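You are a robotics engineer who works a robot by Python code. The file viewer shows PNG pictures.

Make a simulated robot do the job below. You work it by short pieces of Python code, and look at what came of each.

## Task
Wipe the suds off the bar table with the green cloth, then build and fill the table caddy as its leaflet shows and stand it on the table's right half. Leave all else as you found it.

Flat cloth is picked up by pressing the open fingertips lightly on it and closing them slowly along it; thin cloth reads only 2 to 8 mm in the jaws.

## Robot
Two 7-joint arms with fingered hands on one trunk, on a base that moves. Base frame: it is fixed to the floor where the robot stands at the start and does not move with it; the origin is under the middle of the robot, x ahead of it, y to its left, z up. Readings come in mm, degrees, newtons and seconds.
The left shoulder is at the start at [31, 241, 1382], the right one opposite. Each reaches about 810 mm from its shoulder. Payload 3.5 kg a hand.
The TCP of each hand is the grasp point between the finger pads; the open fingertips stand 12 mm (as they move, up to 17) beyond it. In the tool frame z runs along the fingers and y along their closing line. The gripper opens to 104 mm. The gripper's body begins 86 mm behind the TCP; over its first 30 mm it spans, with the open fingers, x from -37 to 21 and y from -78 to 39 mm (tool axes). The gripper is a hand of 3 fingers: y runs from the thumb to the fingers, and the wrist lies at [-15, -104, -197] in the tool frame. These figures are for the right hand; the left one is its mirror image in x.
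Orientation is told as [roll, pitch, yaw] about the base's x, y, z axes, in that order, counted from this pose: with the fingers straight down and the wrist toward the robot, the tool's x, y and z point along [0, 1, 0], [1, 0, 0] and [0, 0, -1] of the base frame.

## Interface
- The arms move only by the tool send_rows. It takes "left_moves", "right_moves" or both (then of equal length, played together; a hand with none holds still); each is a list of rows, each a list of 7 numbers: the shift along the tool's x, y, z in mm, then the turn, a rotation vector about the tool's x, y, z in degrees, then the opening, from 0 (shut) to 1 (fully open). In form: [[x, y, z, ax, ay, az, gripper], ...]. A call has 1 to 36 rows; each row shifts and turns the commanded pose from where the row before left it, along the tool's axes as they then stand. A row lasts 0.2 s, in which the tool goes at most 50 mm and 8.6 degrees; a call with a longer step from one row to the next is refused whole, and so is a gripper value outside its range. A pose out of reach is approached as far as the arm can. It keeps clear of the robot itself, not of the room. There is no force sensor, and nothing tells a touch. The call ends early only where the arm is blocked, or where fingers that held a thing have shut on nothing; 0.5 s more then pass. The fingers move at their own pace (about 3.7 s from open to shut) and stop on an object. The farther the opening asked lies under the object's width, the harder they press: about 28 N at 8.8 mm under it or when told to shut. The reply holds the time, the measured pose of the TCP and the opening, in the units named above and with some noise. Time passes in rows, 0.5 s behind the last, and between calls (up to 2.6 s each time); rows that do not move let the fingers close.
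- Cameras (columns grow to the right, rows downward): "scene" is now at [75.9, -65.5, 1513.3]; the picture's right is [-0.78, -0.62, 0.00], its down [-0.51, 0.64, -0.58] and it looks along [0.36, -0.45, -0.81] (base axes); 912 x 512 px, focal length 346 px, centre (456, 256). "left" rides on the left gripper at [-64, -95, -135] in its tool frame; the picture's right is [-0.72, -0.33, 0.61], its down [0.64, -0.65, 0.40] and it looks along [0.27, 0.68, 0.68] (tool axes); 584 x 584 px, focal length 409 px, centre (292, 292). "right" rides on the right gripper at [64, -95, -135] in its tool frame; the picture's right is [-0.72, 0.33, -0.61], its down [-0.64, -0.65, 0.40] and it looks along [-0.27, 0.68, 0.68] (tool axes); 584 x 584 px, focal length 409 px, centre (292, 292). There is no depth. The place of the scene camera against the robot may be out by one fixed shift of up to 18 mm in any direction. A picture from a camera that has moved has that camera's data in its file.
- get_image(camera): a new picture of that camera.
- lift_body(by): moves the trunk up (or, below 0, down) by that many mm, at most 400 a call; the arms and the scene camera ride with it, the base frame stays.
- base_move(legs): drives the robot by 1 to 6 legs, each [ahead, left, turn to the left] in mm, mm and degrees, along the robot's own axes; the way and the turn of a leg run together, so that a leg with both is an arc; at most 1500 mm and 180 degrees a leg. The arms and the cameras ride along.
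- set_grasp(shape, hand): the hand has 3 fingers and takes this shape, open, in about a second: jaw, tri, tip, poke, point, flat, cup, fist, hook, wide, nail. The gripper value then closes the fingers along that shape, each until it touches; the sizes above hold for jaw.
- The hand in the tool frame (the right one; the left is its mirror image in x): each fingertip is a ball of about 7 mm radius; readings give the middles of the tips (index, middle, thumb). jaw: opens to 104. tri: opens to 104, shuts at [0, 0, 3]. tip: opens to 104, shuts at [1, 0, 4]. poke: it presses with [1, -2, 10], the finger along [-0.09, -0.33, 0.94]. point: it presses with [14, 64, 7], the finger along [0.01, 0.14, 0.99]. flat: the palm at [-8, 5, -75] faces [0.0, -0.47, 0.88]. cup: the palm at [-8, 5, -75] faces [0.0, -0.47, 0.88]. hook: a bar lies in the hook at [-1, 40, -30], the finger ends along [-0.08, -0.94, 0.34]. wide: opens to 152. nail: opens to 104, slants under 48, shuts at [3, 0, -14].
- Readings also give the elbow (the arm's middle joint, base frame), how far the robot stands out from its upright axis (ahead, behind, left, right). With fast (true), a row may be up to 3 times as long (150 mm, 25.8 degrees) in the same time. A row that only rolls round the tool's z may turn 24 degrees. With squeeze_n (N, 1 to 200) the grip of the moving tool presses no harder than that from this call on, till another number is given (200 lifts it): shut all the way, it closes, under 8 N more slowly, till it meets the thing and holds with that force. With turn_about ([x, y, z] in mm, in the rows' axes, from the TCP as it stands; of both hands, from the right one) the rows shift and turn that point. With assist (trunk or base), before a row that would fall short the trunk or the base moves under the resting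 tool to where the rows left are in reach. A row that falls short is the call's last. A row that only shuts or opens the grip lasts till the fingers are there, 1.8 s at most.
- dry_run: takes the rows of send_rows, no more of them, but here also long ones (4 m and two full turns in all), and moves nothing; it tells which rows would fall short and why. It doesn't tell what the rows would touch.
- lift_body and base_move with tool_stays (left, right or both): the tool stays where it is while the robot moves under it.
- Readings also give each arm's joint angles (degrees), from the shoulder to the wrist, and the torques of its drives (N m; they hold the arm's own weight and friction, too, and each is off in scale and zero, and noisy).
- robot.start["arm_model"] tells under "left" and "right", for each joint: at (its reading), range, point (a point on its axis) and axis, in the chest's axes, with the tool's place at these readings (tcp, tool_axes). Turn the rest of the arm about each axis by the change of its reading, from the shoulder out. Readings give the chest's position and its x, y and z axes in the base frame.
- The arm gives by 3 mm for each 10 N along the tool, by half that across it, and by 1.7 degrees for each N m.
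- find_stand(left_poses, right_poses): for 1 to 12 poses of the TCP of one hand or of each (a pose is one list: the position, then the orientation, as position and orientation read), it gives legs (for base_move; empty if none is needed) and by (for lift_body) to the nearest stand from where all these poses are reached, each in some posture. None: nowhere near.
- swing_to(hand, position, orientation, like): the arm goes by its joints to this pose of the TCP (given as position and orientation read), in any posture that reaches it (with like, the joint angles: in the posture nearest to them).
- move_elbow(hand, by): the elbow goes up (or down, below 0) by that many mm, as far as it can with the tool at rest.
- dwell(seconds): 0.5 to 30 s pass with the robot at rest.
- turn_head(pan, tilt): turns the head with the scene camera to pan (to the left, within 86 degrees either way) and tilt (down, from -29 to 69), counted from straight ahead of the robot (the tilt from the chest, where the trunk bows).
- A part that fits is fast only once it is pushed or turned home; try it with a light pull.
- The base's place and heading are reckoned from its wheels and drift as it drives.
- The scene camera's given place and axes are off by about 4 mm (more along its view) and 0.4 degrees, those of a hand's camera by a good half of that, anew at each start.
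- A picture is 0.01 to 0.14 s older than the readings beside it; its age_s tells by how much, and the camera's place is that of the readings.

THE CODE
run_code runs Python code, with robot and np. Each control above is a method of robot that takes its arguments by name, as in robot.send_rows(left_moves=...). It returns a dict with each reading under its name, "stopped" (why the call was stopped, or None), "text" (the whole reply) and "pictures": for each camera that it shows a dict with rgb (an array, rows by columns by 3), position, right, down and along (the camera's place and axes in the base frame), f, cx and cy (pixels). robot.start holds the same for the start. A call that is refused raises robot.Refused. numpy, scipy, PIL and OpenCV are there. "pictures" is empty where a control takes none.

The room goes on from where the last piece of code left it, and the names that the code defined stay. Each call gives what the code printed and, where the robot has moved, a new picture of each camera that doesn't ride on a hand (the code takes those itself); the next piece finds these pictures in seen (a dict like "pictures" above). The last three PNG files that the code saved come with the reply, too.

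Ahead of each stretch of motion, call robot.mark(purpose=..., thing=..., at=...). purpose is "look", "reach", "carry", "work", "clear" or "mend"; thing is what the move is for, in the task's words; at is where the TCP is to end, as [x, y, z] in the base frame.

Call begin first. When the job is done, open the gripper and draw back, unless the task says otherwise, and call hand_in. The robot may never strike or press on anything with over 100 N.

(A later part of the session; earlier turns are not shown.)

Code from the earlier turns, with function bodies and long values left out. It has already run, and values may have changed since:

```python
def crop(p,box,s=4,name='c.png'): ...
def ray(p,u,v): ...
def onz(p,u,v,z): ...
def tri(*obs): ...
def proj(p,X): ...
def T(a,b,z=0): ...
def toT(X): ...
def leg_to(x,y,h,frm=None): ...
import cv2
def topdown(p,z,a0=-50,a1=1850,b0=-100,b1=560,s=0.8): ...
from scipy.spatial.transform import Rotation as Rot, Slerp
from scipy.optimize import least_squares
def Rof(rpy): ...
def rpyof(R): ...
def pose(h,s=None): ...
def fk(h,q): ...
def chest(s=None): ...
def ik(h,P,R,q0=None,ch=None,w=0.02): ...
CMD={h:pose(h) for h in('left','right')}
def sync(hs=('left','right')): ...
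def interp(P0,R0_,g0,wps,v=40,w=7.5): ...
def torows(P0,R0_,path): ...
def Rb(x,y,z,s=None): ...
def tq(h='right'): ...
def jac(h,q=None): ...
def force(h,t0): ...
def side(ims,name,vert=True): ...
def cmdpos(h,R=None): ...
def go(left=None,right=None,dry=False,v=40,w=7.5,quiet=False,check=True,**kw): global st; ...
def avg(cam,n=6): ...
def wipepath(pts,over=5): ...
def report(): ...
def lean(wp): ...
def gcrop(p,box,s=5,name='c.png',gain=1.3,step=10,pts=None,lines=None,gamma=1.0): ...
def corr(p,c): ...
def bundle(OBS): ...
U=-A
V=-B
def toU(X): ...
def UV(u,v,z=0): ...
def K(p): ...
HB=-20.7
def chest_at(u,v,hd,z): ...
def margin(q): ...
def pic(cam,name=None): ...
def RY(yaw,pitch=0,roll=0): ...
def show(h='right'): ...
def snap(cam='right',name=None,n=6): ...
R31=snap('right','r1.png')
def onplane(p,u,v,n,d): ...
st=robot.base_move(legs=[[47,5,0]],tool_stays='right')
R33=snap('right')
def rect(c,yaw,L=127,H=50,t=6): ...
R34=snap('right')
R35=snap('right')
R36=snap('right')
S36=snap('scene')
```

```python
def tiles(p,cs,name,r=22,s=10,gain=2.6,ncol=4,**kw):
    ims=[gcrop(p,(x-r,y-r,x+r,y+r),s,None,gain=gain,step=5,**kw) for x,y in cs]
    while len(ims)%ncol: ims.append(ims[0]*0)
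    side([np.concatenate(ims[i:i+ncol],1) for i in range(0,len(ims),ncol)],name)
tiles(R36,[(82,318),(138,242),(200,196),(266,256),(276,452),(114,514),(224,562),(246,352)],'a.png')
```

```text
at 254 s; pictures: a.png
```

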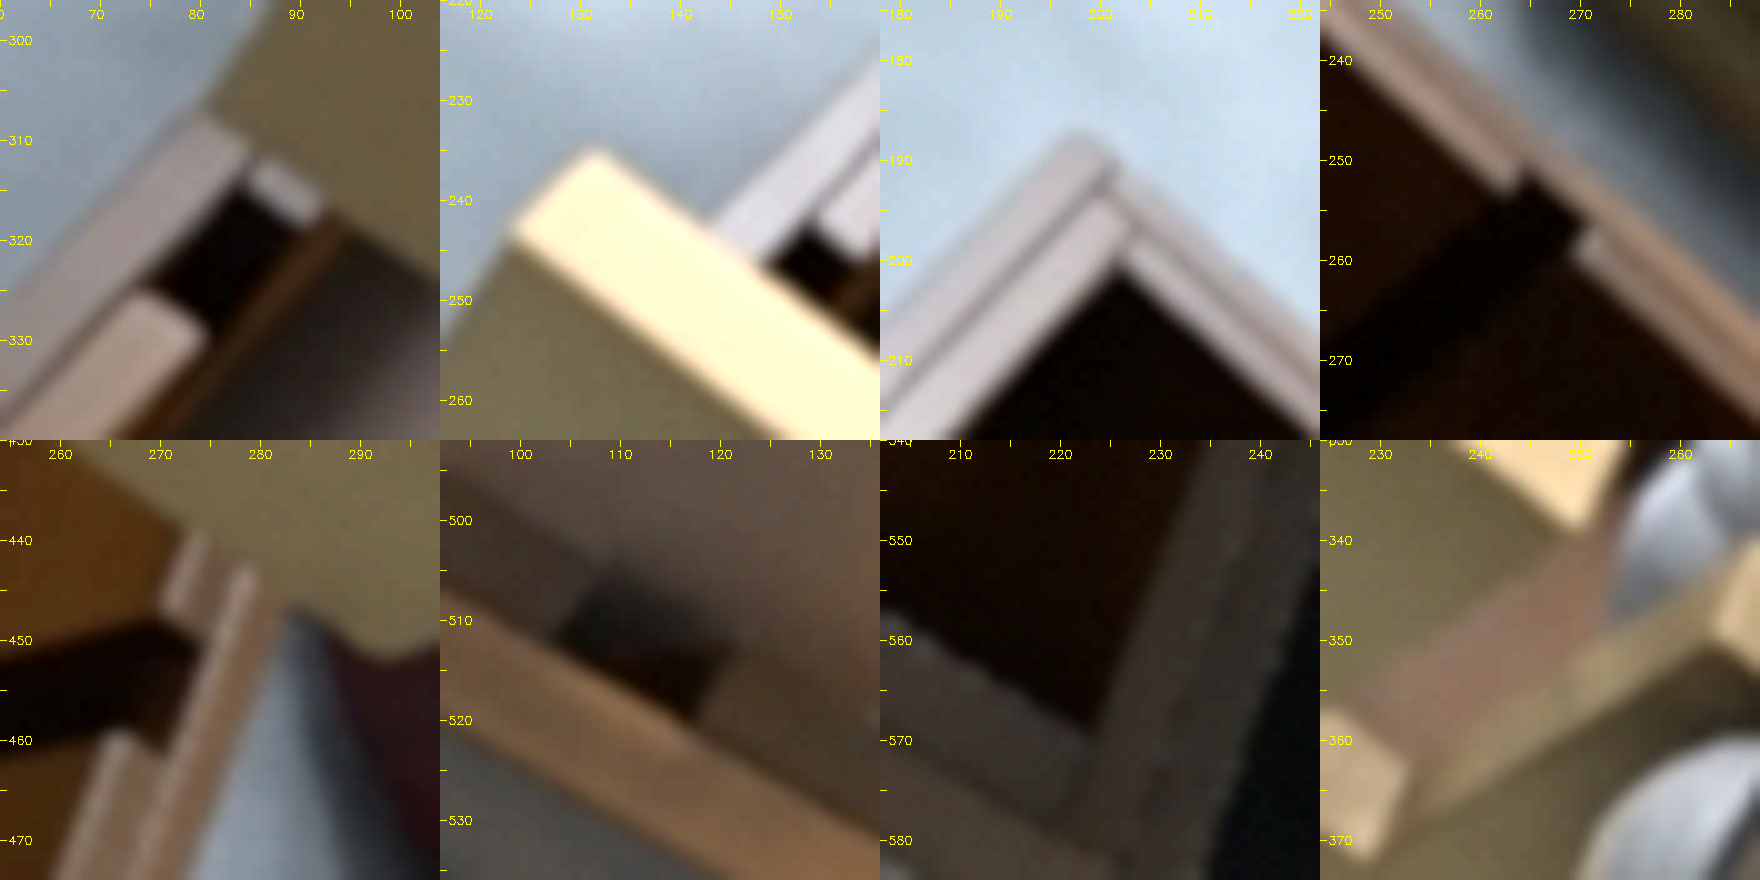

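```python
def frame(x):  # u,v,z,roll,pitch,yaw in bench axes
    return UV(*x[:3]),Rot.from_euler('xyz',[x[3],x[4],x[5]+HB],degrees=True).as_matrix()
def boxpts(d):
    Di,Li,l,w,g,gw,H=d
    return {'nRol':(-Di-l,-g+gw/2,0),'nRor':(-Di-l,-g-gw/2,0),'nRir':(-Di,-g-gw/2,0),'nRil':(-Di,-g+gw/2,0),
    'nLol':(-Di-l,g+gw/2,0),'nLor':(-Di-l,g-gw/2,0),'nLir':(-Di,g-gw/2,0),'nLil':(-Di,g+gw/2,0),
    'fRol':(Di+l,-g+gw/2,0),'fRor':(Di+l,-g-gw/2,0),'fRir':(Di,-g-gw/2,0),'fRil':(Di,-g+gw/2,0),
    'fLol':(Di+l,g+gw/2,0),'fLor':(Di+l,g-gw/2,0),'fLir':(Di,g-gw/2,0),'fLil':(Di,g+gw/2,0),
    'NLo':(-Di-l-w,Li+l+w,0),'NLi':(-Di,Li,0),'FLo':(Di+l+w,Li+l+w,0),'FLi':(Di,Li,0),'NRo':(-Di-l-w,-Li-l-w,0),'NRi':(-Di,-Li,0),'FRo':(Di+l+w,-Li-l-w,0),'FRi':(Di,-Li,0),'NLb':(-Di-l-w,Li+l+w,-H),'NRb':(-Di-l-w,-Li-l-w,-H),
    'Lni':(-gw/2,Li,0),'Lfi':(gw/2,Li,0),'Lno':(-gw/2,Li+l,0),'Lfo':(gw/2,Li+l,0),'Rno':(-gw/2,-Li-l,0),'Rfo':(gw/2,-Li-l,0),'Rfi':(gw/2,-Li,0),'Rni':(-gw/2,-Li,0)}
def divpts(d):
    L,H,t,sw,sd=d; o={}
    for s,y in(('l',t/2),('r',-t/2)):
        o.update({'tn'+s:(-L/2,y,0),'tf'+s:(L/2,y,0),'bn'+s:(-L/2,y,-H),'bf'+s:(L/2,y,-H),'sn'+s:(-sw/2,y,0),'sf'+s:(sw/2,y,0),'sbn'+s:(-sw/2,y,-sd),'sbf'+s:(sw/2,y,-sd)})
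    return o
def res(p,x,pts,obs,sg=0.4,off=(0,0)):
    c,R=frame(x); return np.concatenate([(proj(p,c+R@pts[k])+off-uv)/sg for k,uv in obs.items()])
bR={'nRol':(84.3,314),'nRor':(74,324.4),'nRir':(81.3,329.5),'nRil':(91.3,319.3),'nLol':(153.3,241.5),'nLil':(159,246.3),'NLo':(198.3,185.8),'NLi':(202,200.7),'Lni':(262.8,254),'Lfi':(268.8,259.3),'fRil':(269.7,447.3),'fRol':(275,451),'fRir':(265,458.7),'fRor':(270.5,462.2),'Rno':(103,511.7),'Rfo':(117,520.3),'Rfi':(121.8,512.7),'FRi':(223.3,569.7)}
bS={'FLo':(422.3,353),'NLo':(458.3,404.3),'NRo':(533.6,353.3),'NLb':(458.5,416),'NLi':(460,400.3),'NRi':(528.3,352.6),'FLi':(428.5,355.3)}
b31={'FLo':(144.8,461.6),'FLi':(135,475.5),'Lno':(27.3,489),'Lfo':(40.8,486.3),'Lfi':(41,493.3),'Lni':(27.4,496.3),'fLil':(144.3,568.5),'fLol':(150.7,567),'fLor':(151.7,580.5)}
dR={'tnl':(131.4,234.3),'tnr':(122.5,243.3),'bnr':(80.2,306.7),'bfr':(292.3,452.3),'snr':(249.7,339.5),'sfr':(263,349.7),'sbfr':(229.2,372.5),'sbfl':(233,363),'snl':(255,329.7),'sfl':(268.3,339.7),'sbnr':(218.3,363.7)}
dS={'tnl':(512.2,352.3),'tnr':(514.4,351),'bnl':(510.7,365),'snl':(492.5,329.8)}
kR,kS,k31=K(R36),K(S36),K(R31)
Ph,Rh=pose('right'); tp=np.array(st['right_fingertips']); mid=Ph+Rh@((tp[0]*.75+tp[1]*.25+tp[2])/2)
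def f(x):
    xb=np.r_[x[:3],0,0,x[3]]; xd=x[4:10]; db=x[10:17]; dd=x[17:22]; off=x[22:24]
    c,R=frame(xd)
    return np.r_[res(kR,xb,boxpts(db),bR),res(kS,xb,boxpts(db),bS,0.5,off),res(k31,xb,boxpts(db),b31,0.5,x[24:26]),res(kR,xd,divpts(dd),dR),res(kS,xd,divpts(dd),dS,0.4,off),
      (db-[60,89,3.7,3.7,31,7,50])/[3,3,.5,.5,2,.5,3],(dd-[126.3,50,6,6.8,25])/[0.7,1,.2,.3,1],off/0.7,x[24:26]/2.5,(R.T@(mid-c))[1]/0.7,(db[0]+db[2]-dd[0]/2-0.5)/0.3]
s=least_squares(f,np.r_[642,-219,858,3.9,642,-250,926,0,0,4,60,89,3.7,3.7,31,7,50,127,50,6,6.8,25,0,0,0,0]); x=s.x
sd=np.sqrt(np.diag(np.linalg.inv(s.jac.T@s.jac)))
np.set_printoptions(precision=2)
print('rms',np.sqrt(np.mean(s.fun**2))); print('box',x[:4],sd[:4],x[10:17]); print('div',x[4:10],sd[4:10],x[17:22],x[22:],s.fun[-2:])
XB=np.r_[x[:3],0,0,x[3]]; XD=x[4:10]; DB=x[10:17]; DD=x[17:22]
def inbox(XB,XD,q):
    cb,Rb_=frame(XB); c,R=frame(XD); return Rb_.T@(c+R@np.array(q)-cb)
print([inbox(XB,XD,(sx*DD[0]/2,0,z)) for z in(-DD[1],0) for sx in(-1,1)])
```

```text
rms 1.1050405795654987
box [ 642.73 -219.85  853.02    4.43] [0.12 0.31 0.5  0.04] [59.21 88.98  3.82  3.74 30.6   7.02 50.35]
div [ 641.55 -247.94  926.58   -4.24   -0.78    5.46] [0.14 0.33 0.44 0.32 0.15 0.13] [125.24  51.38   5.71   6.79  26.15] [-0.52 -0.5   3.22 -3.08] [-0.3 -0.3]
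[array([-65.18, -32.84,  21.47]), array([ 60.03, -30.57,  23.18]), array([-65.95, -29.06,  72.71]), array([ 59.26, -26.79,  74.41])]
at 254 s; pictures: none, as the robot has not moved
```

```python
def target(XD,XB,p,rpy=(0,0,0),H=None,h='right',base=None):
    # command pose that puts the part's bottom centre at p (box frame)
    H=DD[1] if H is None else H
    cb,Rb_=frame(XB); c,R=frame(XD); Rn=Rb_@Rot.from_euler('xyz',rpy,degrees=True).as_matrix(); cn=cb+Rb_@np.array(p,float)+Rn@[0,0,H]
    dR_=Rn@R.T; P,Rc=base or CMD[h]
    return cn+dR_@(P-c),dR_@Rc
P,R=target(XD,XB,(0,-DB[4],6))
go(right=[(P,R,0,8)],w=2); show(); tq()
R37=snap('right'); S37=snap('scene')
def wire(x,pts,chains):
    c,R=frame(x); return [[c+R@pts[k] for k in ch] for ch in chains]
BCH=[['NLo','FLo','FRo','NRo','NLo'],['NLi','Lni','Lno','Lfo','Lfi','FLi','fLil','fLol','fLor','fLir','fRil','fRol','fRor','fRir','FRi','Rfi','Rfo','Rno','Rni','NRi','nRir','nRor','nRol','nRil','nLir','nLor','nLol','nLil','NLi']]
tiles(R37,[(82,310),(128,242),(205,186),(272,246),(285,452),(114,514),(234,562),(246,352)],'a.png')
gcrop(K(S37),(410,300,550,425),10,'b.png',gain=2.2);
```

```text
right pos [ 528.8 -468.3  900.1] err [-0.18 -0.05 -1.35] rpy [0.7, -4.1, 71.9] gap 6.2 q [45.4, 43.5, -65.2, 54.4, 113.4, -67.6, -103.1]
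   right uv [ 660.2  -251.15  900.1 ] cmd [ 660.35 -251.04  901.45] rpy [ 0.7 -4.1 92.6] elbow [ 435.57 -376.97 1222.5 ]
  tq [10.48, 5.98, 3.87, 1.63, 0.54, -0.13, 0.1] tips [[5.7, 7.9, 3.1], [-12.0, 9.5, 2.9], [1.9, -5.7, 1.1]]
at 255 s; pictures: scene, a.png, b.png
```

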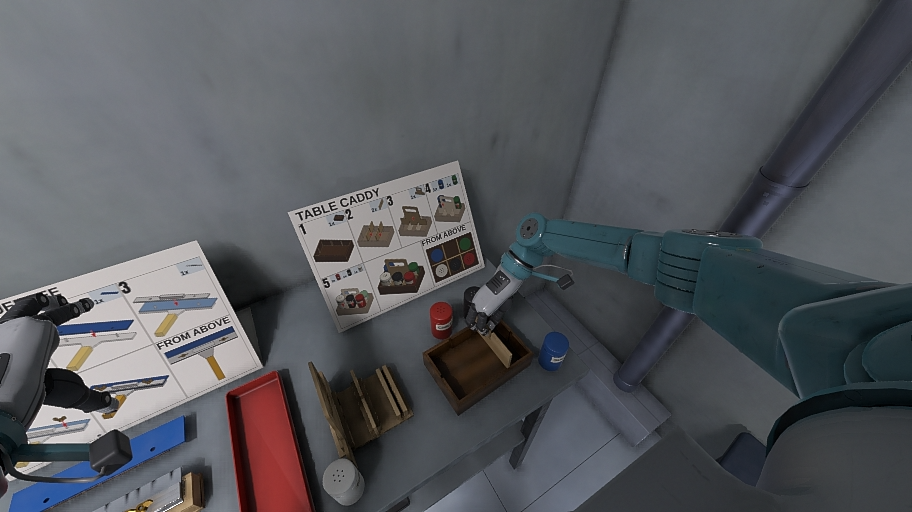

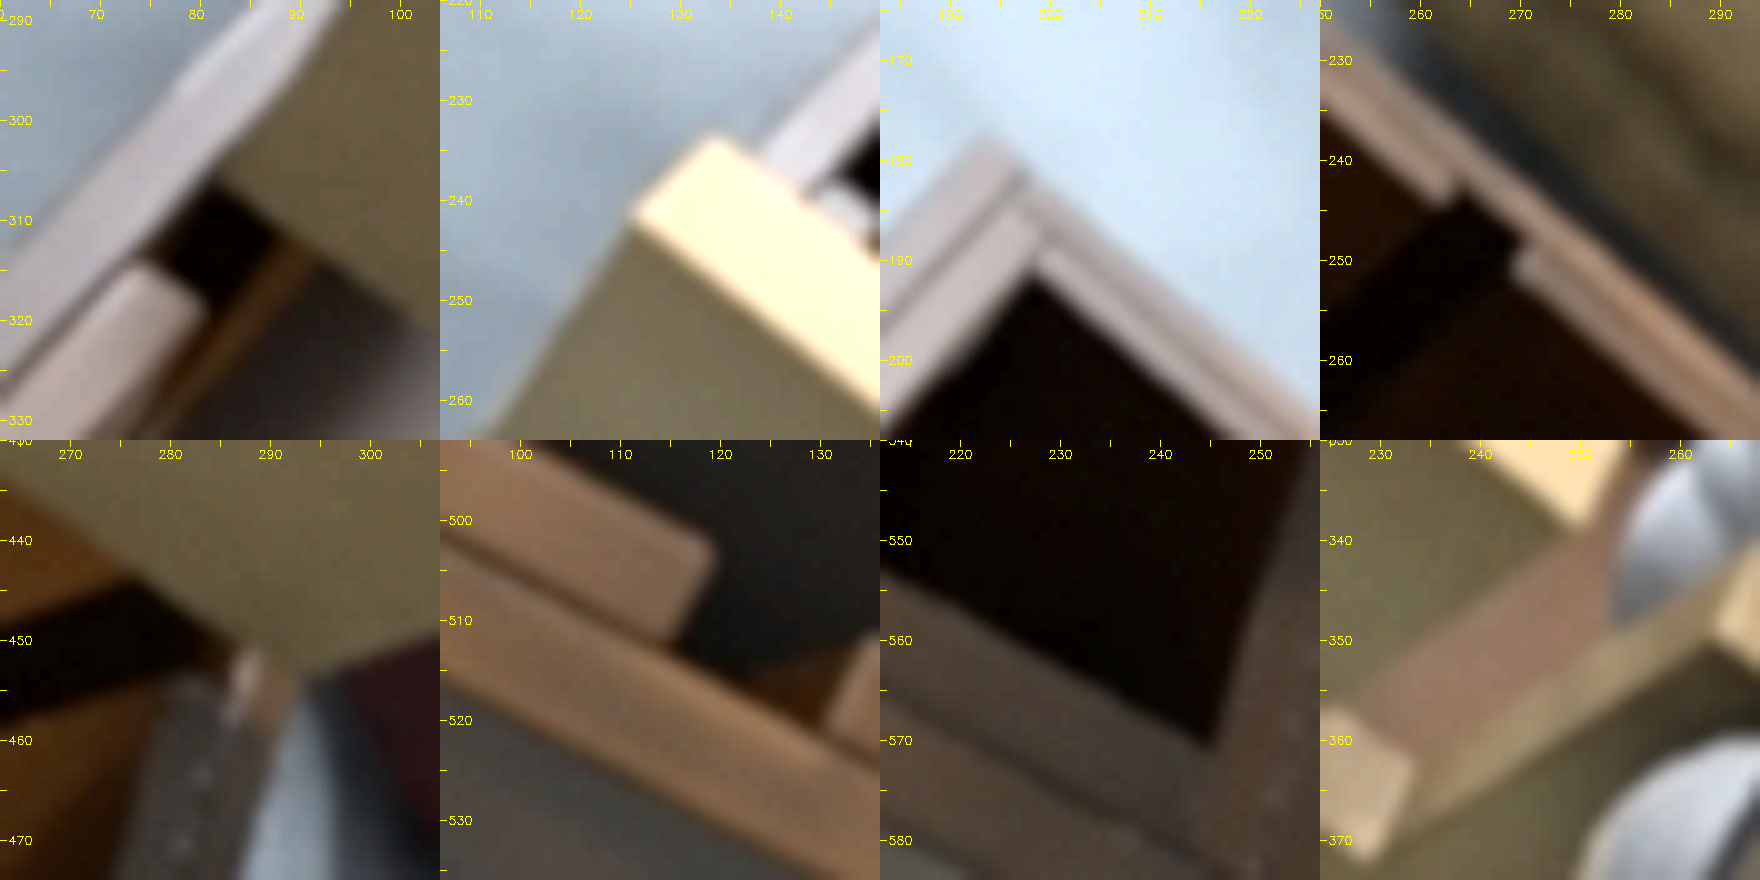

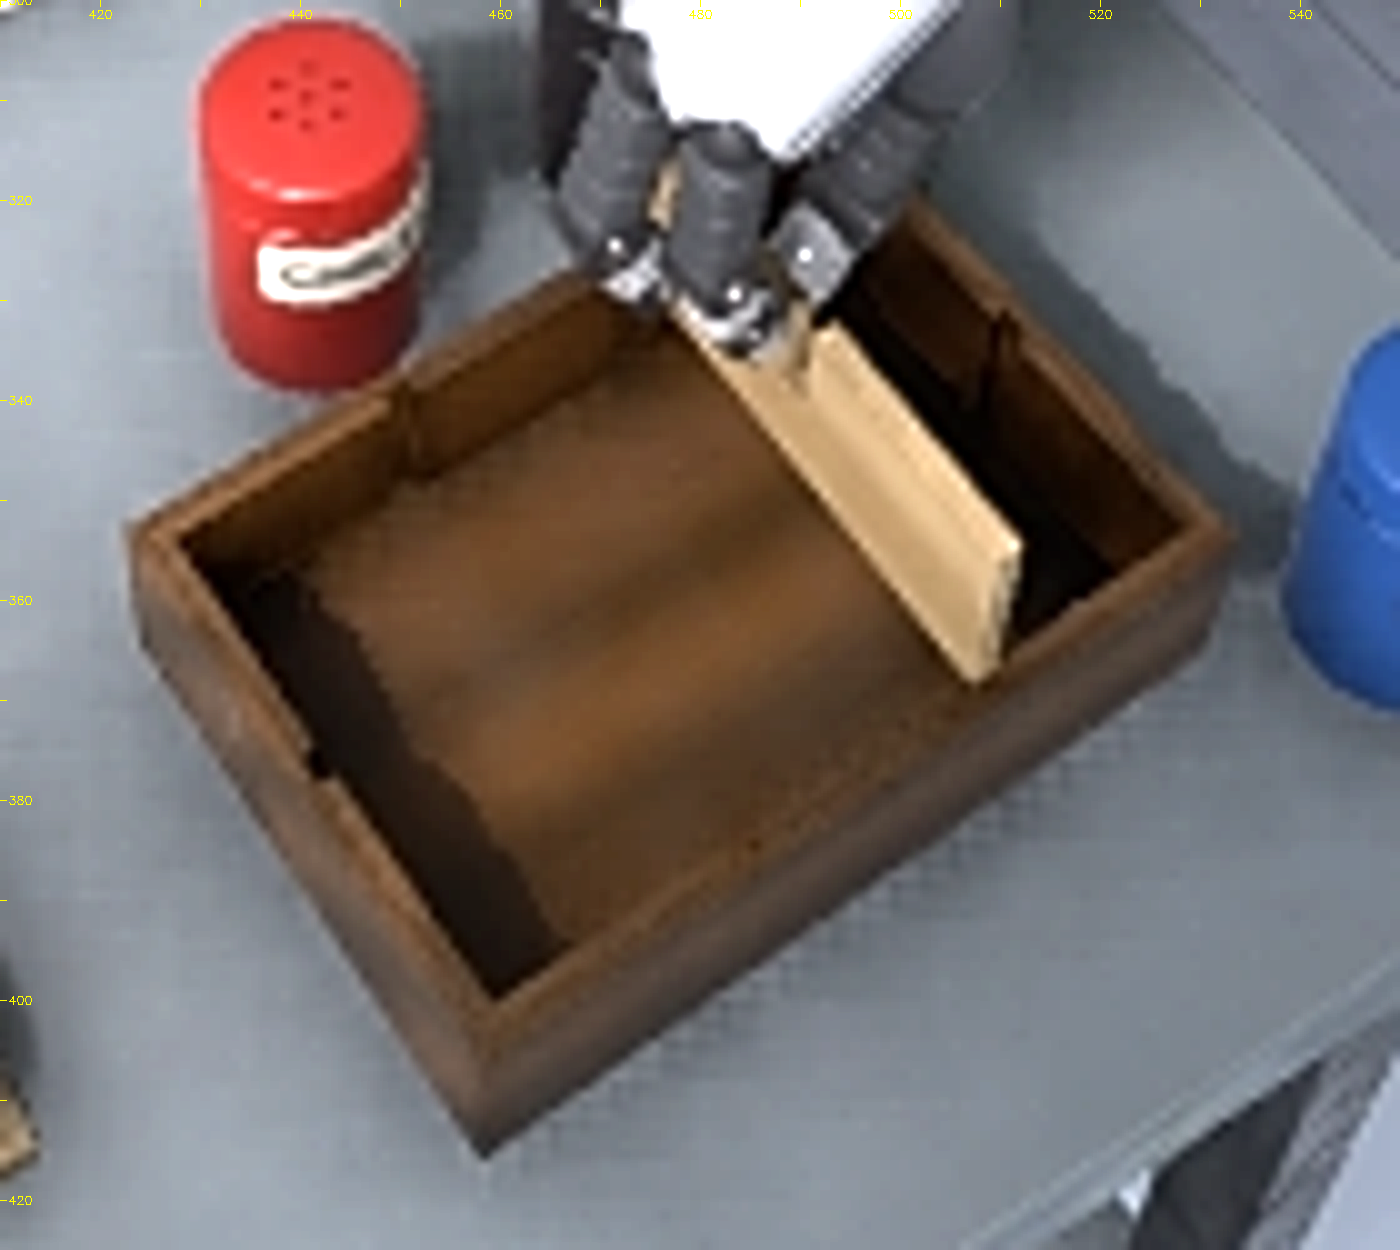

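```python
def fit(pR,pS,bR,bS,dR,dS,XD0,pts=None,pinch=True,tipw=(.65,.35)):
    kR,kS=K(pR),K(pS); pts=pts or divpts(DD); bp=boxpts(DB)
    Ph,Rh=pose('right'); tp=np.array(st['right_fingertips']); mid=Ph+Rh@((tp[0]*tipw[0]+tp[1]*tipw[1]+tp[2])/2)
    def f(x):
        xb=x[:6]; xd=x[6:12]; off=x[12:14]; c,R=frame(xd)
        return np.r_[res(kR,xb,bp,bR),res(kS,xb,bp,bS,0.4,off),res(kR,xd,pts,dR),res(kS,xd,pts,dS,0.3,off),off/1.0,xb[3:5]/0.2,(xb[2]-853.5)/1.0,(R.T@(mid-c))[1]/(0.8 if pinch else 100)]
    s=least_squares(f,np.r_[XB,XD0,0,0]); x=s.x
    print('rms',np.sqrt(np.mean(s.fun**2)).round(2),'max',np.abs(s.fun).max().round(1),'box',x[:6],'part',x[6:12],'off',x[12:],s.fun[-1:])
    return x[:6],x[6:12]
bR={'nRor':(74,313.3),'nRir':(81,318.3),'nLor':(144.3,237.8),'NLo':(193.7,176.3),'NLi':(198,191.3),'Lni':(262,245.3),'Lfi':(268.6,250.8),'fRir':(281.3,452.7),'Rno':(114,512.8),'Rni':(120.3,503),'Rfo':(129.7,521.7),'FRi':(245.3,571.7)}
dR={'tnl':(133.3,232.8),'tnr':(124.7,241.5),'bnr':(80.8,305.2),'bfr':(292.3,454.3),'snr':(249.8,339.2),'sfr':(263,349.7),'sbfr':(229.2,372.5),'sbfl':(233.5,362.8)}
dS={'tnl':(510,355.6),'tnr':(512.3,354.2),'bnl':(507.5,368.6),'bnr':(509.7,367.2),'snl':(491,333)}
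XB1,XD=fit(R37,S37,bR,bS,dR,dS,XD)
print([inbox(XB1,XD,(sx*DD[0]/2,0,z)) for z in(-DD[1],0) for sx in(-1,1)])
```

```text
rms 1.22 max 4.4 box [ 642.23 -219.88  854.2    -0.35   -0.1     4.52] part [ 644.19 -249.68  911.2    -0.58   -0.49    3.2 ] off [-0.8  -0.38] [-0.88]
[array([-62.57, -28.98,   5.03]), array([ 62.64, -31.86,   5.85]), array([-62.9 , -28.77,  56.4 ]), array([ 62.31, -31.65,  57.22])]
at 255 s; pictures: none, as the robot has not moved
```

```python
P,R=target(XD,XB1,(0,-DB[4],1.8))
go(right=[(P,R,0,8)],w=2); show(); tq()
R38=snap('right'); S38=snap('scene')
tiles(R38,[(82,310),(128,242),(205,186),(272,246),(285,452),(124,514),(244,562),(246,352)],'a.png')
gcrop(K(S38),(470,320,540,380),16,'b.png',gain=2.2);
```

```text
right pos [ 529.4 -468.   897.4] err [ 0.14  0.34 -0.3 ] rpy [1.1, -4.3, 73.4] gap 6.2 q [46.0, 41.6, -65.2, 50.7, 113.4, -69.7, -105.7]
   right uv [ 660.65 -250.66  897.4 ] cmd [ 660.64 -251.02  897.7 ] rpy [ 1.1 -4.3 94.1] elbow [ 440.27 -371.03 1217.6 ]
  tq [11.5, 4.92, 3.75, 1.3, 0.52, -0.24, 0.08] tips [[5.7, 7.9, 3.1], [-12.0, 9.5, 2.9], [1.9, -5.7, 1.1]]
at 255 s; pictures: scene, a.png, b.png
```

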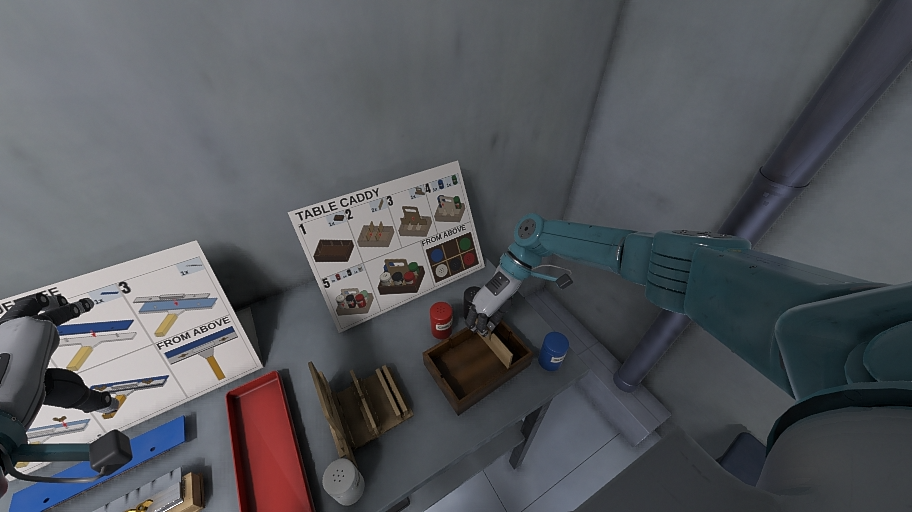

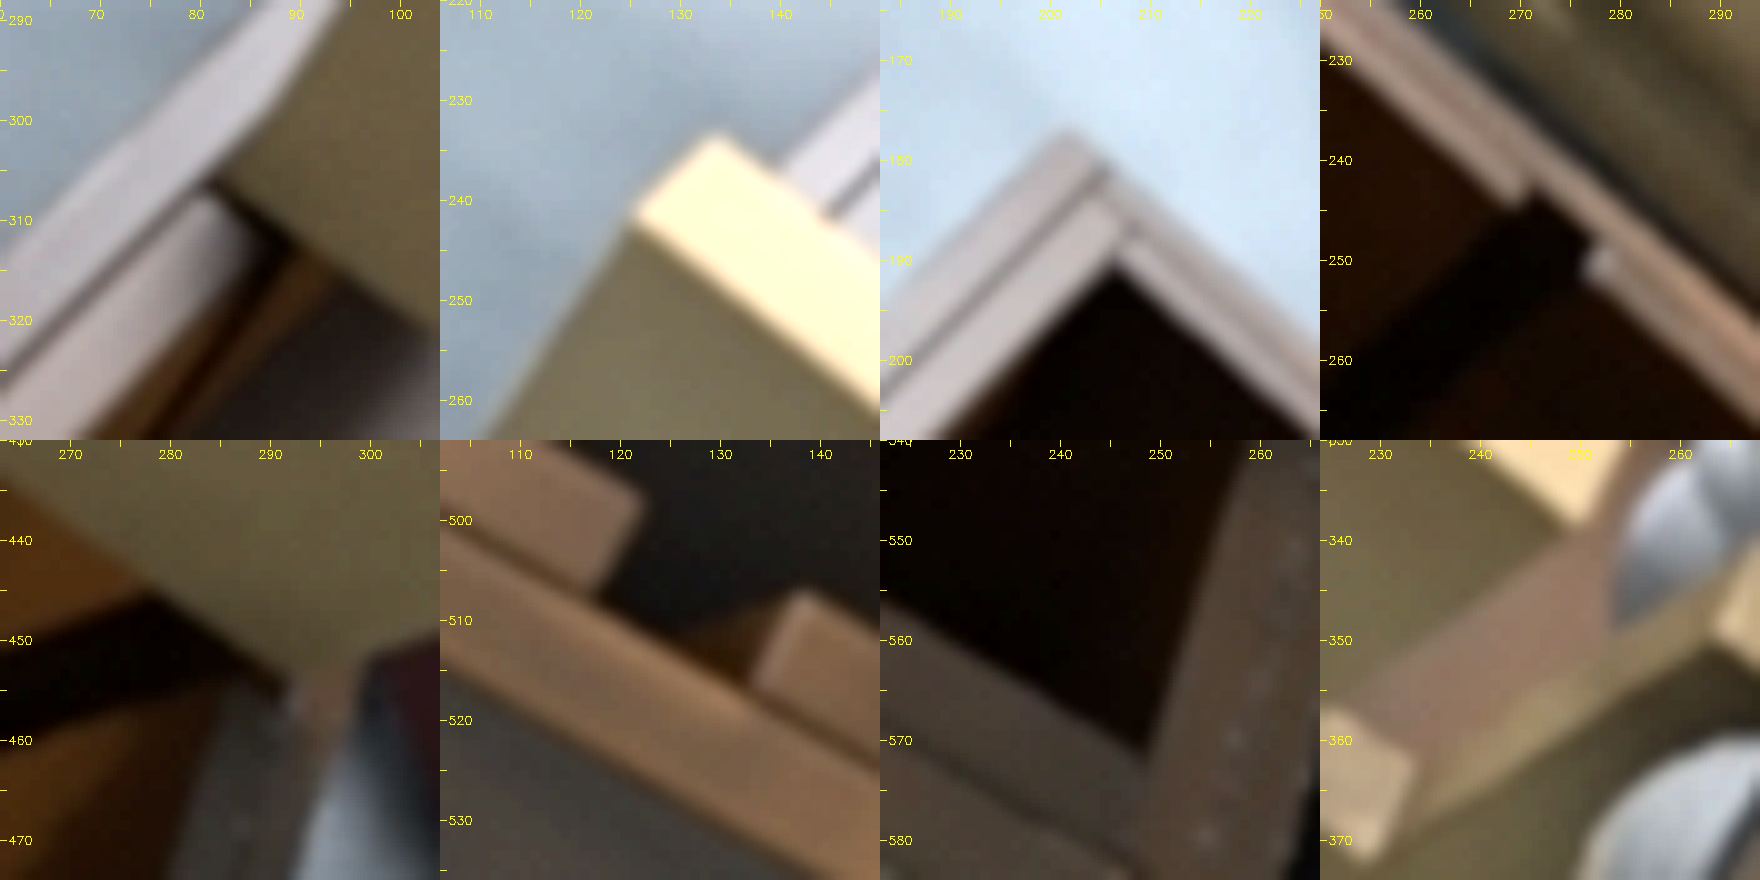

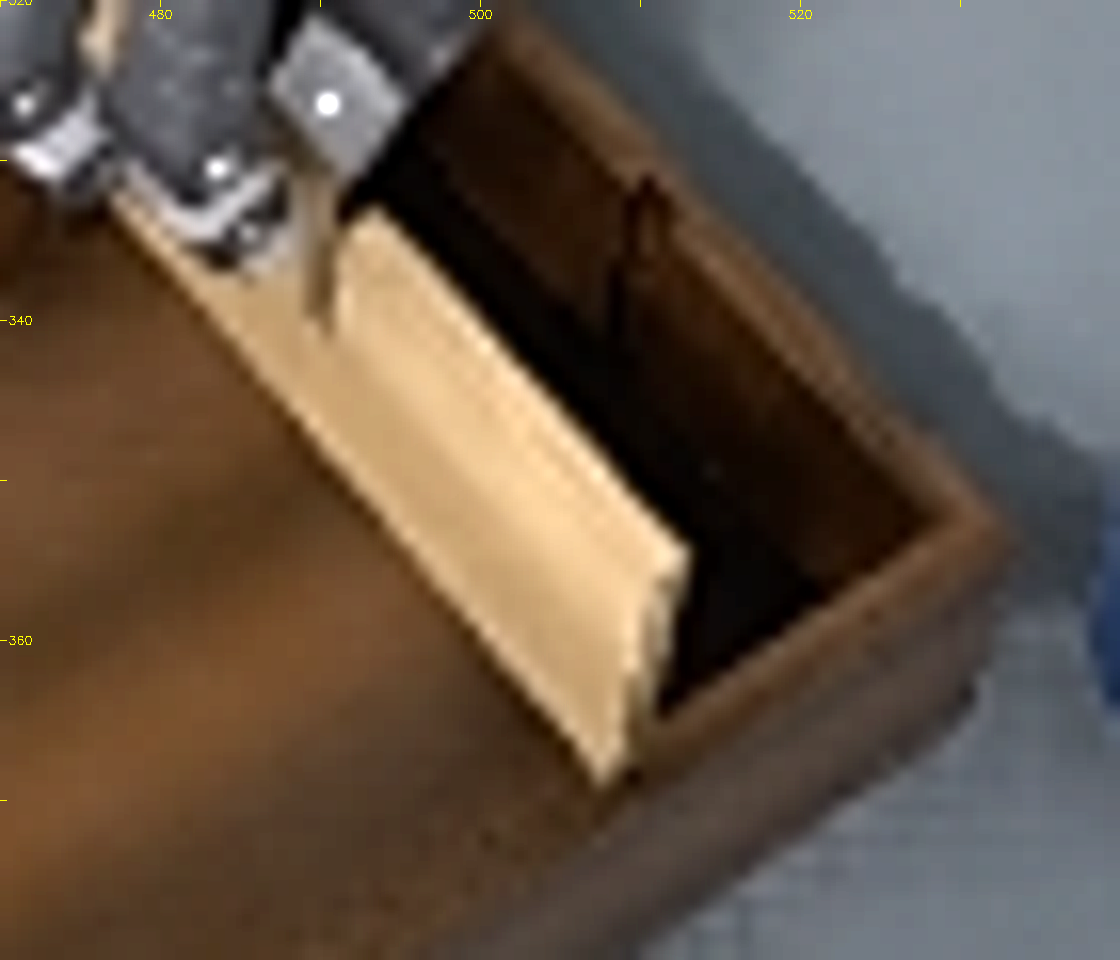

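```python
Z=np.array([0,0,1.])
def down(dz,v=3,g=None,h='right',du=0,dv=0):
    t0=np.array(st[h+'_joint torques'])
    r=go(**{h:[(CMD[h][0]-dz*Z+du*U+dv*V,None,g,v)]}); print('  dF',toU(force(h,t0)),'tips',st[h+'_fingertips']); return r
TF=np.array(st['right_joint torques'])
down(7,2.5)
R39=snap('right'); tiles(R39,[(86,300),(128,242),(205,186),(290,452)],'a.png')
```

```text
right pos [ 530.  -468.4  891.2] err [ 0.74 -0.06  0.5 ] rpy [1.1, -4.3, 73.3] gap 6.1 q [45.9, 40.4, -65.1, 48.4, 113.3, -69.9, -107.0]
  dF [ 0.17  0.19 -0.53] tips [[5.7, 7.9, 3.1], [-12.0, 9.5, 2.9], [1.9, -5.7, 1.1]]
at 256 s; pictures: scene, a.png
```

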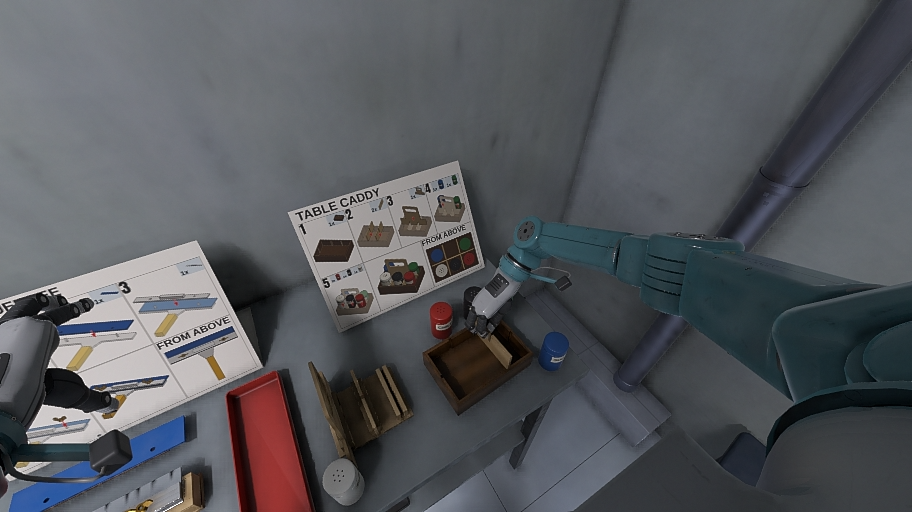

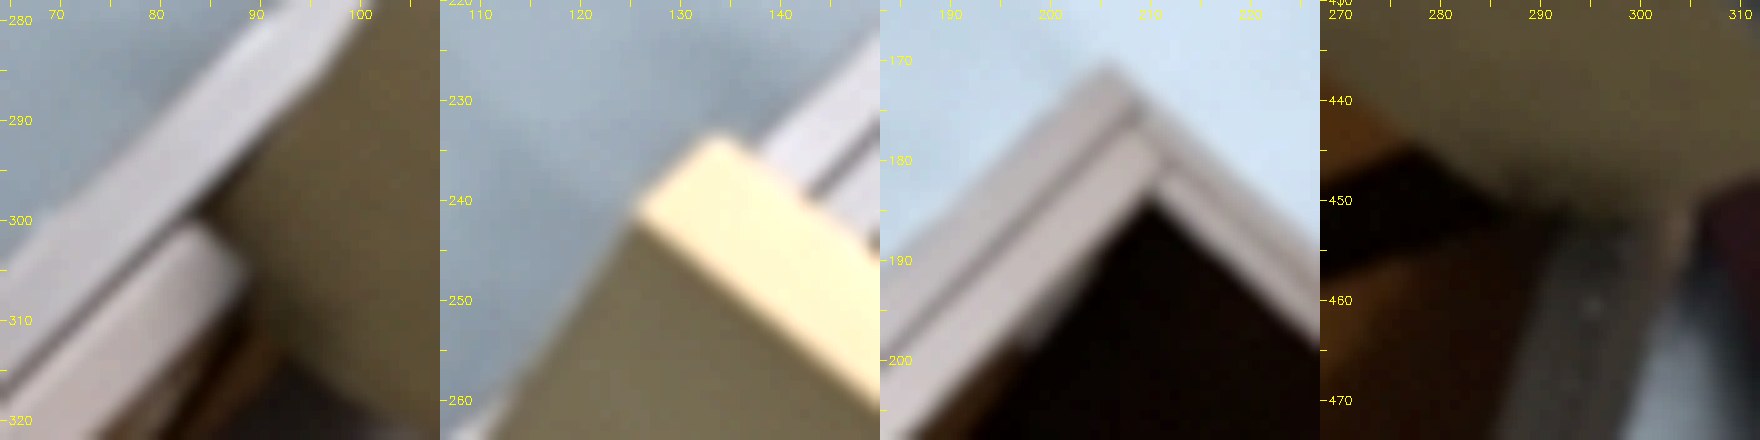

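```python
robot.mark(purpose='work',thing='first caddy divider',at=UV(660,-251,850).tolist())
down(32,6)
for i in range(6):
    if not down(4,2): break
    F=force('right',TF); print('F',toU(F))
    if F[2]>13: break
R40=snap('right'); gcrop(K(R40),(0,100,440,584),2.5,'a.png',gain=2.4);
```

```text
right pos [ 529.1 -468.9  857.6] err [-0.16 -0.56 -1.1 ] rpy [1.0, -4.4, 73.4] gap 6.7 q [45.9, 32.9, -63.9, 33.5, 113.3, -71.6, -115.8]
  dF [ 0.02 -0.28  0.94] tips [[5.7, 7.9, 3.1], [-12.2, 9.9, 1.9], [1.9, -5.7, 1.1]]
right pos [ 530.  -468.4  854.9] err [ 0.74 -0.06  0.2 ] rpy [1.1, -4.4, 73.3] gap 7.3 q [46.0, 31.9, -63.8, 31.4, 113.2, -71.9, -116.9]
  dF [ 0.02 -0.71  0.89] tips [[3.0, 8.9, 2.1], [-12.2, 9.9, 1.9], [0.1, -5.5, 1.1]]
F [ 0.19 -0.79  1.27]
right pos [ 529.1 -468.9  854.3] err [-0.16 -0.56  3.6 ] rpy [1.1, -4.4, 73.4] gap 7.4 q [46.3, 30.7, -63.6, 28.9, 113.3, -72.4, -118.2]
  dF [-0.51  0.36  5.73] tips [[5.8, 8.1, 2.4], [-11.8, 7.6, 2.0], [1.4, -6.7, 1.6]]
F [-0.33 -0.42  6.98]
right pos [ 529.9 -468.7  853.3] err [ 0.64 -0.36  6.6 ] rpy [1.1, -4.5, 73.4] gap 7.4 q [46.8, 29.7, -63.4, 26.6, 113.3, -73.0, -119.4]
  dF [-1.98 -0.6   7.26] tips [[5.8, 8.1, 2.4], [-11.8, 7.6, 2.0], [1.4, -6.7, 1.6]]
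F [-2.27 -0.98 14.17]
at 260 s; pictures: scene, a.png
```

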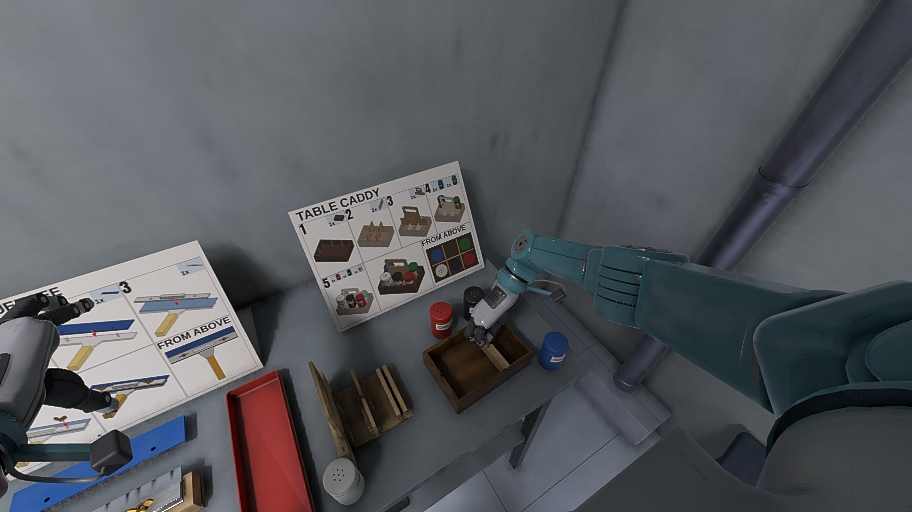

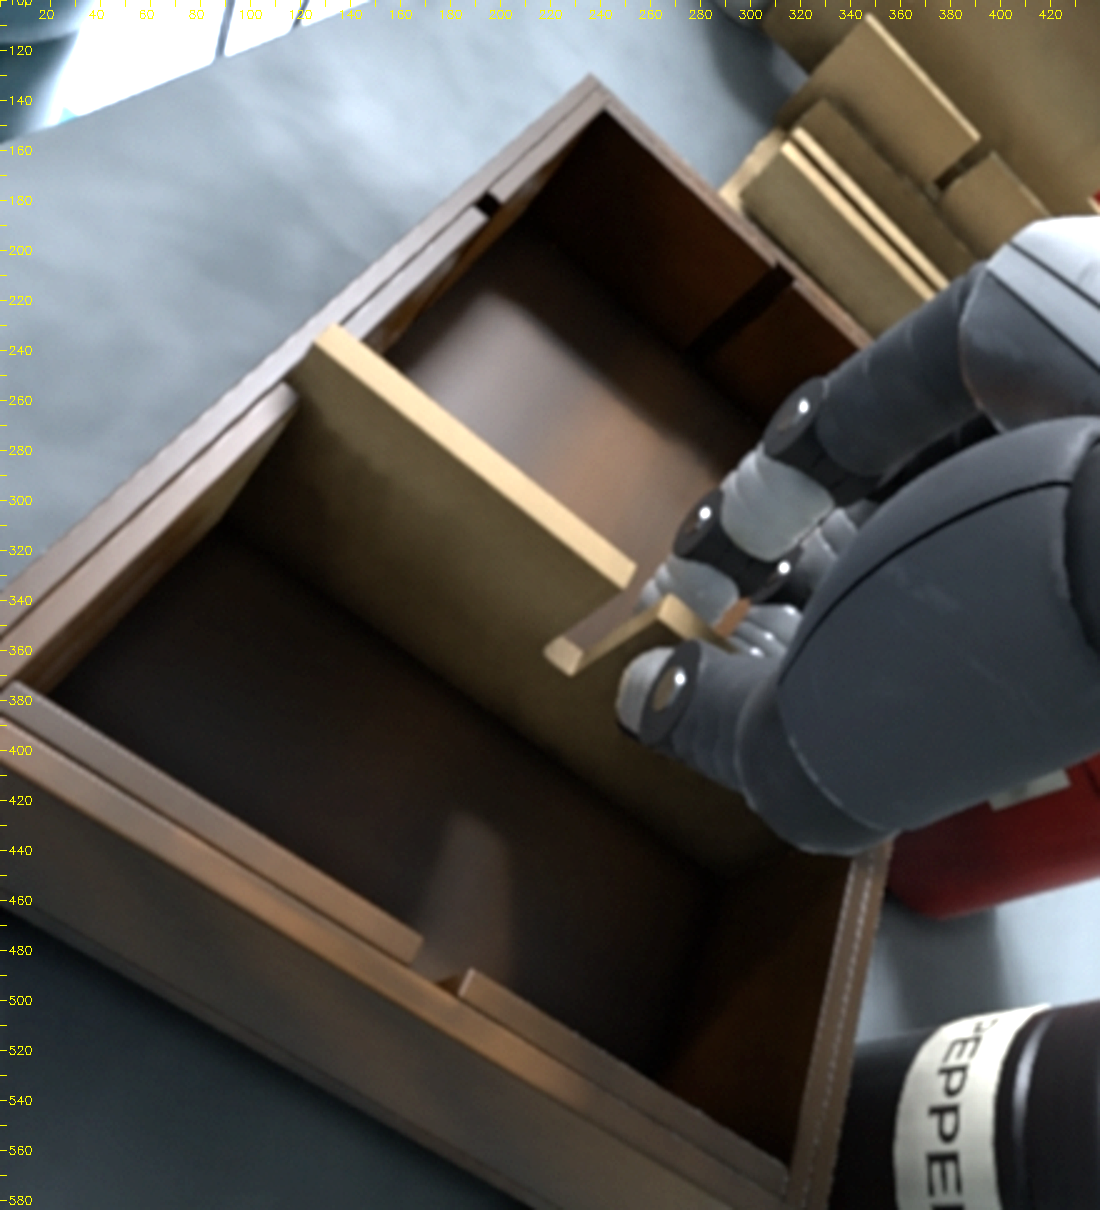

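```python
XB=np.array([642.5,-219.9,854,0,0,4.47]); cb,Rbx=frame(XB)
def onbox(p,u,v,ax,val): n=Rbx[:,ax]; return Rbx.T@(onplane(K(p),u,v,n,n@cb+val)-cb)
gcrop(R40,(0,120,340,400),4,'a.png',gain=3,gamma=0.6); gcrop(R40,(0,380,400,584),4,'b.png',gain=3,gamma=0.6)
print(onbox(R36,234,465,0,DB[0]),onbox(R36,193,551,0,DB[0]),onbox(R31,118,572,0,DB[0]),onbox(R31,114.5,535,0,DB[0]))
print('top',onbox(R40,124,238.5,1,-DB[4]-2.9),onbox(R40,250,336.5,1,-DB[4]-2.9))
```

```text
[ 59.21 -33.47 -35.21] [ 59.21 -81.99 -39.16] [ 59.21  37.09 -35.05] [ 59.21  59.32 -36.11]
top [-62.29 -33.5    5.9 ] [ -2.73 -33.5    6.42]
at 260 s; pictures: a.png, b.png
```

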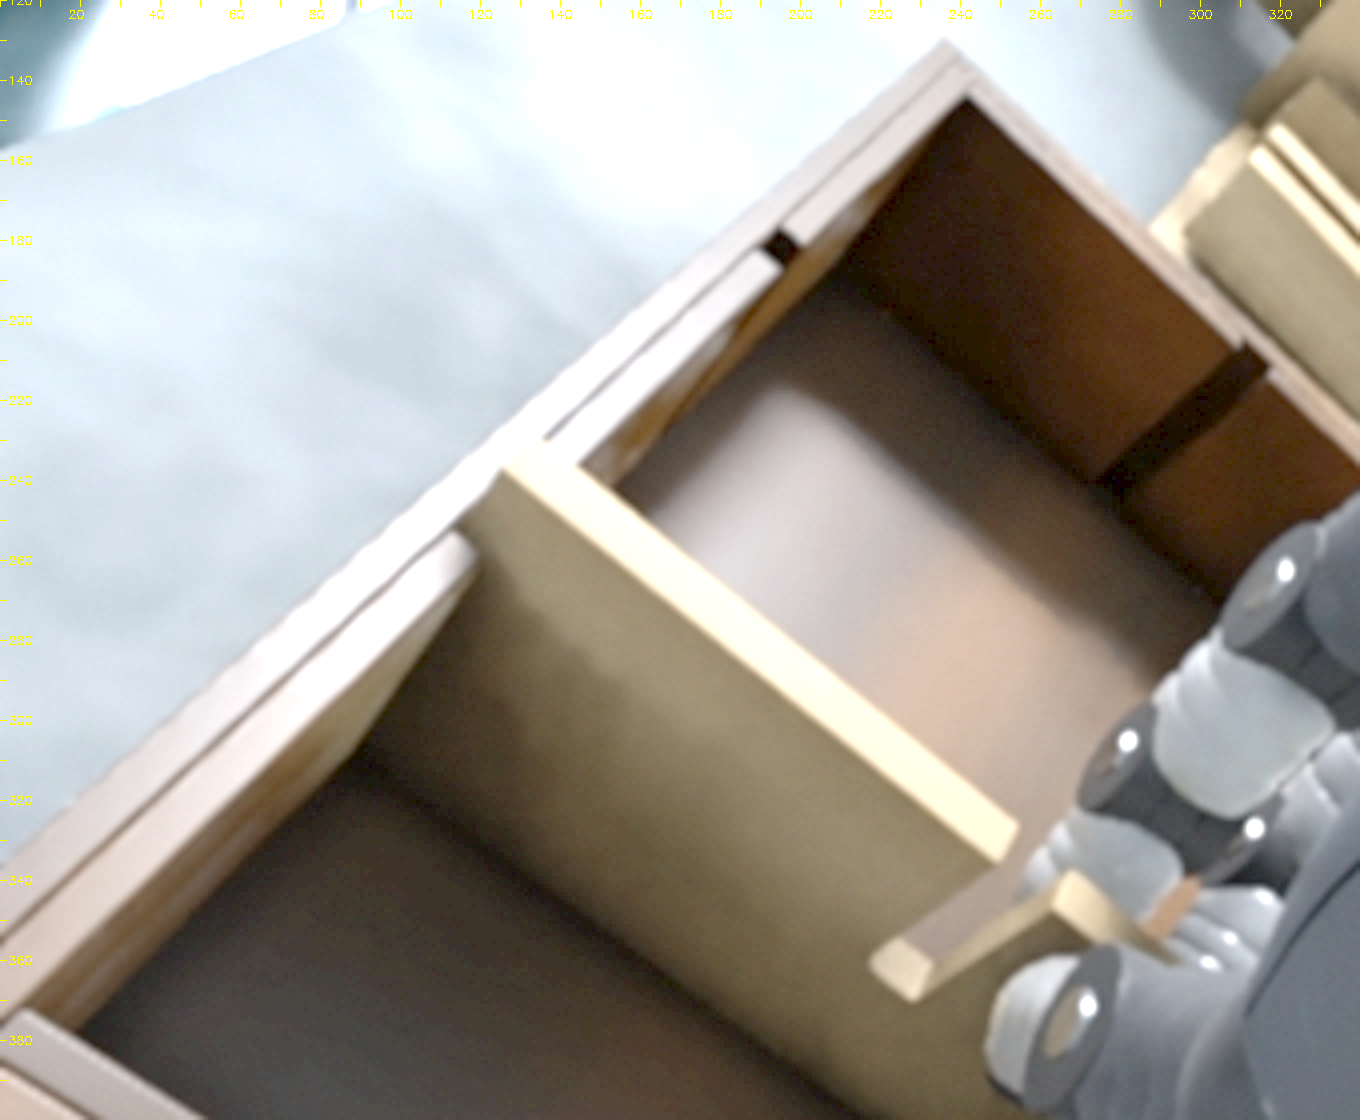

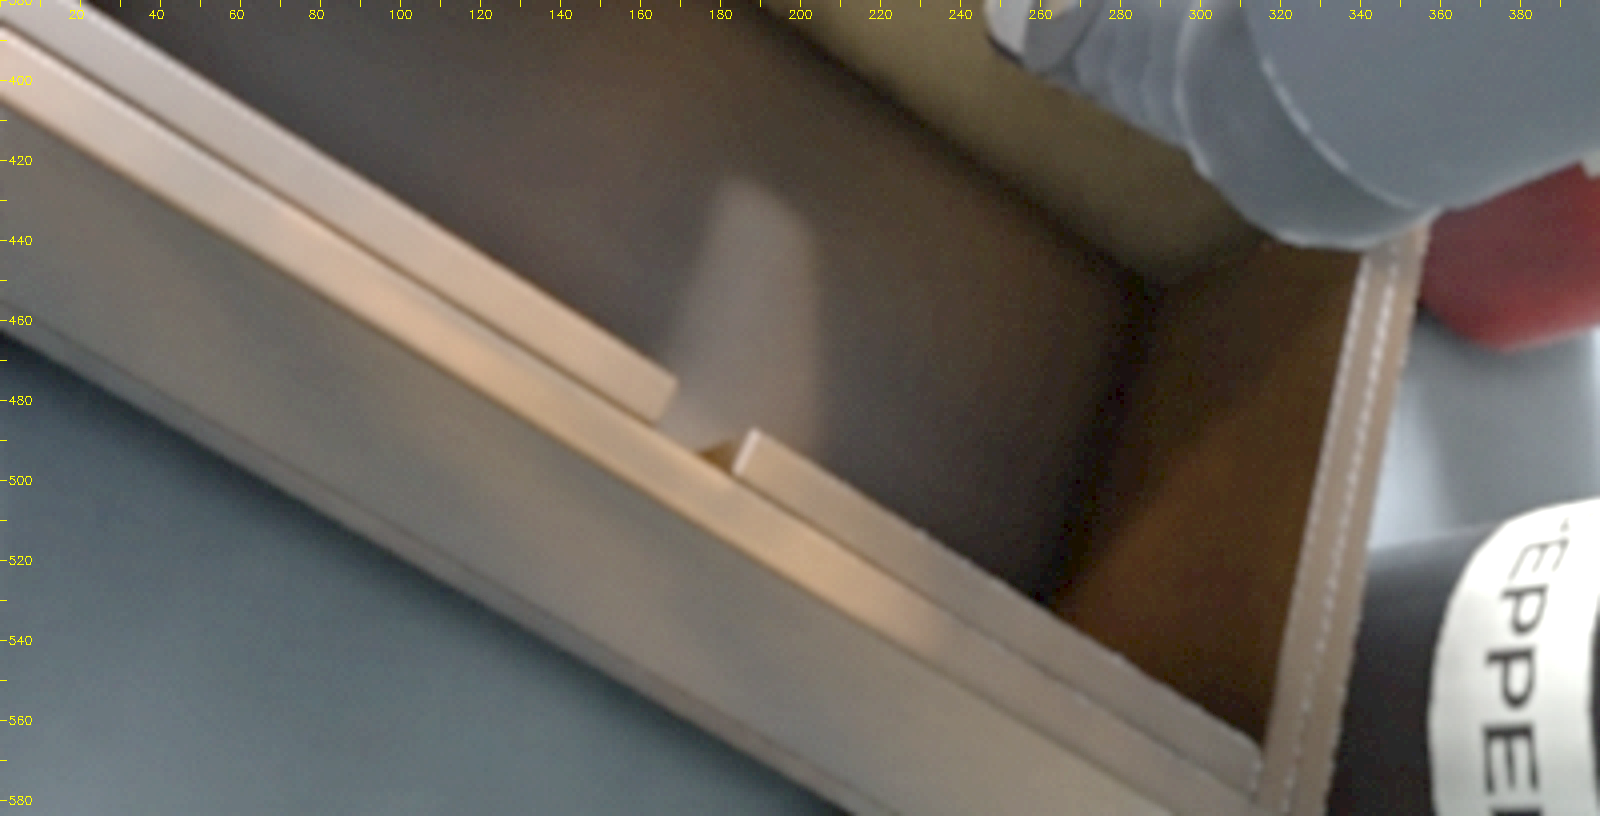

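```python
print(onbox(R40,274,241,1,DB[1]),onbox(R40,211,185,1,DB[1]))
def flow(p,q,cs,r=14):
    g=lambda p: cv2.cvtColor(p['rgb'],cv2.COLOR_RGB2GRAY)
    a=np.array(cs,'float32').reshape(-1,1,2); b,s_,e=cv2.calcOpticalFlowPyrLK(g(p),g(q),a,None,winSize=(2*r+1,2*r+1),maxLevel=2)
    return (b-a).reshape(-1,2)
down(-12.5,4)
R41=snap('right'); print(flow(R40,R41,[(240,140),(195,182),(175,487),(225,362),(380,515),(317,157)]))
tiles(R41,[(122,250),(240,140),(175,487),(290,452)],'a.png')
```

```text
[ -1.    88.98 -41.82] [-56.72  88.98 -41.75]
right pos [ 530.  -469.7  859.3] err [ 0.74 -1.36  0.1 ] rpy [1.1, -4.2, 73.2] gap 7.7 q [45.6, 33.4, -63.4, 34.6, 112.6, -71.5, -115.0]
  dF [  3.37   1.01 -14.05] tips [[6.6, 7.8, 2.3], [-11.8, 7.6, 2.0], [1.4, -6.7, 1.6]]
[[ -5.     7.8 ]
 [ -5.73   9.01]
 [ -9.28   3.21]
 [ -1.     0.95]
 [-10.34   1.67]
 [ -4.01   5.2 ]]
at 261 s; pictures: scene, a.png
```

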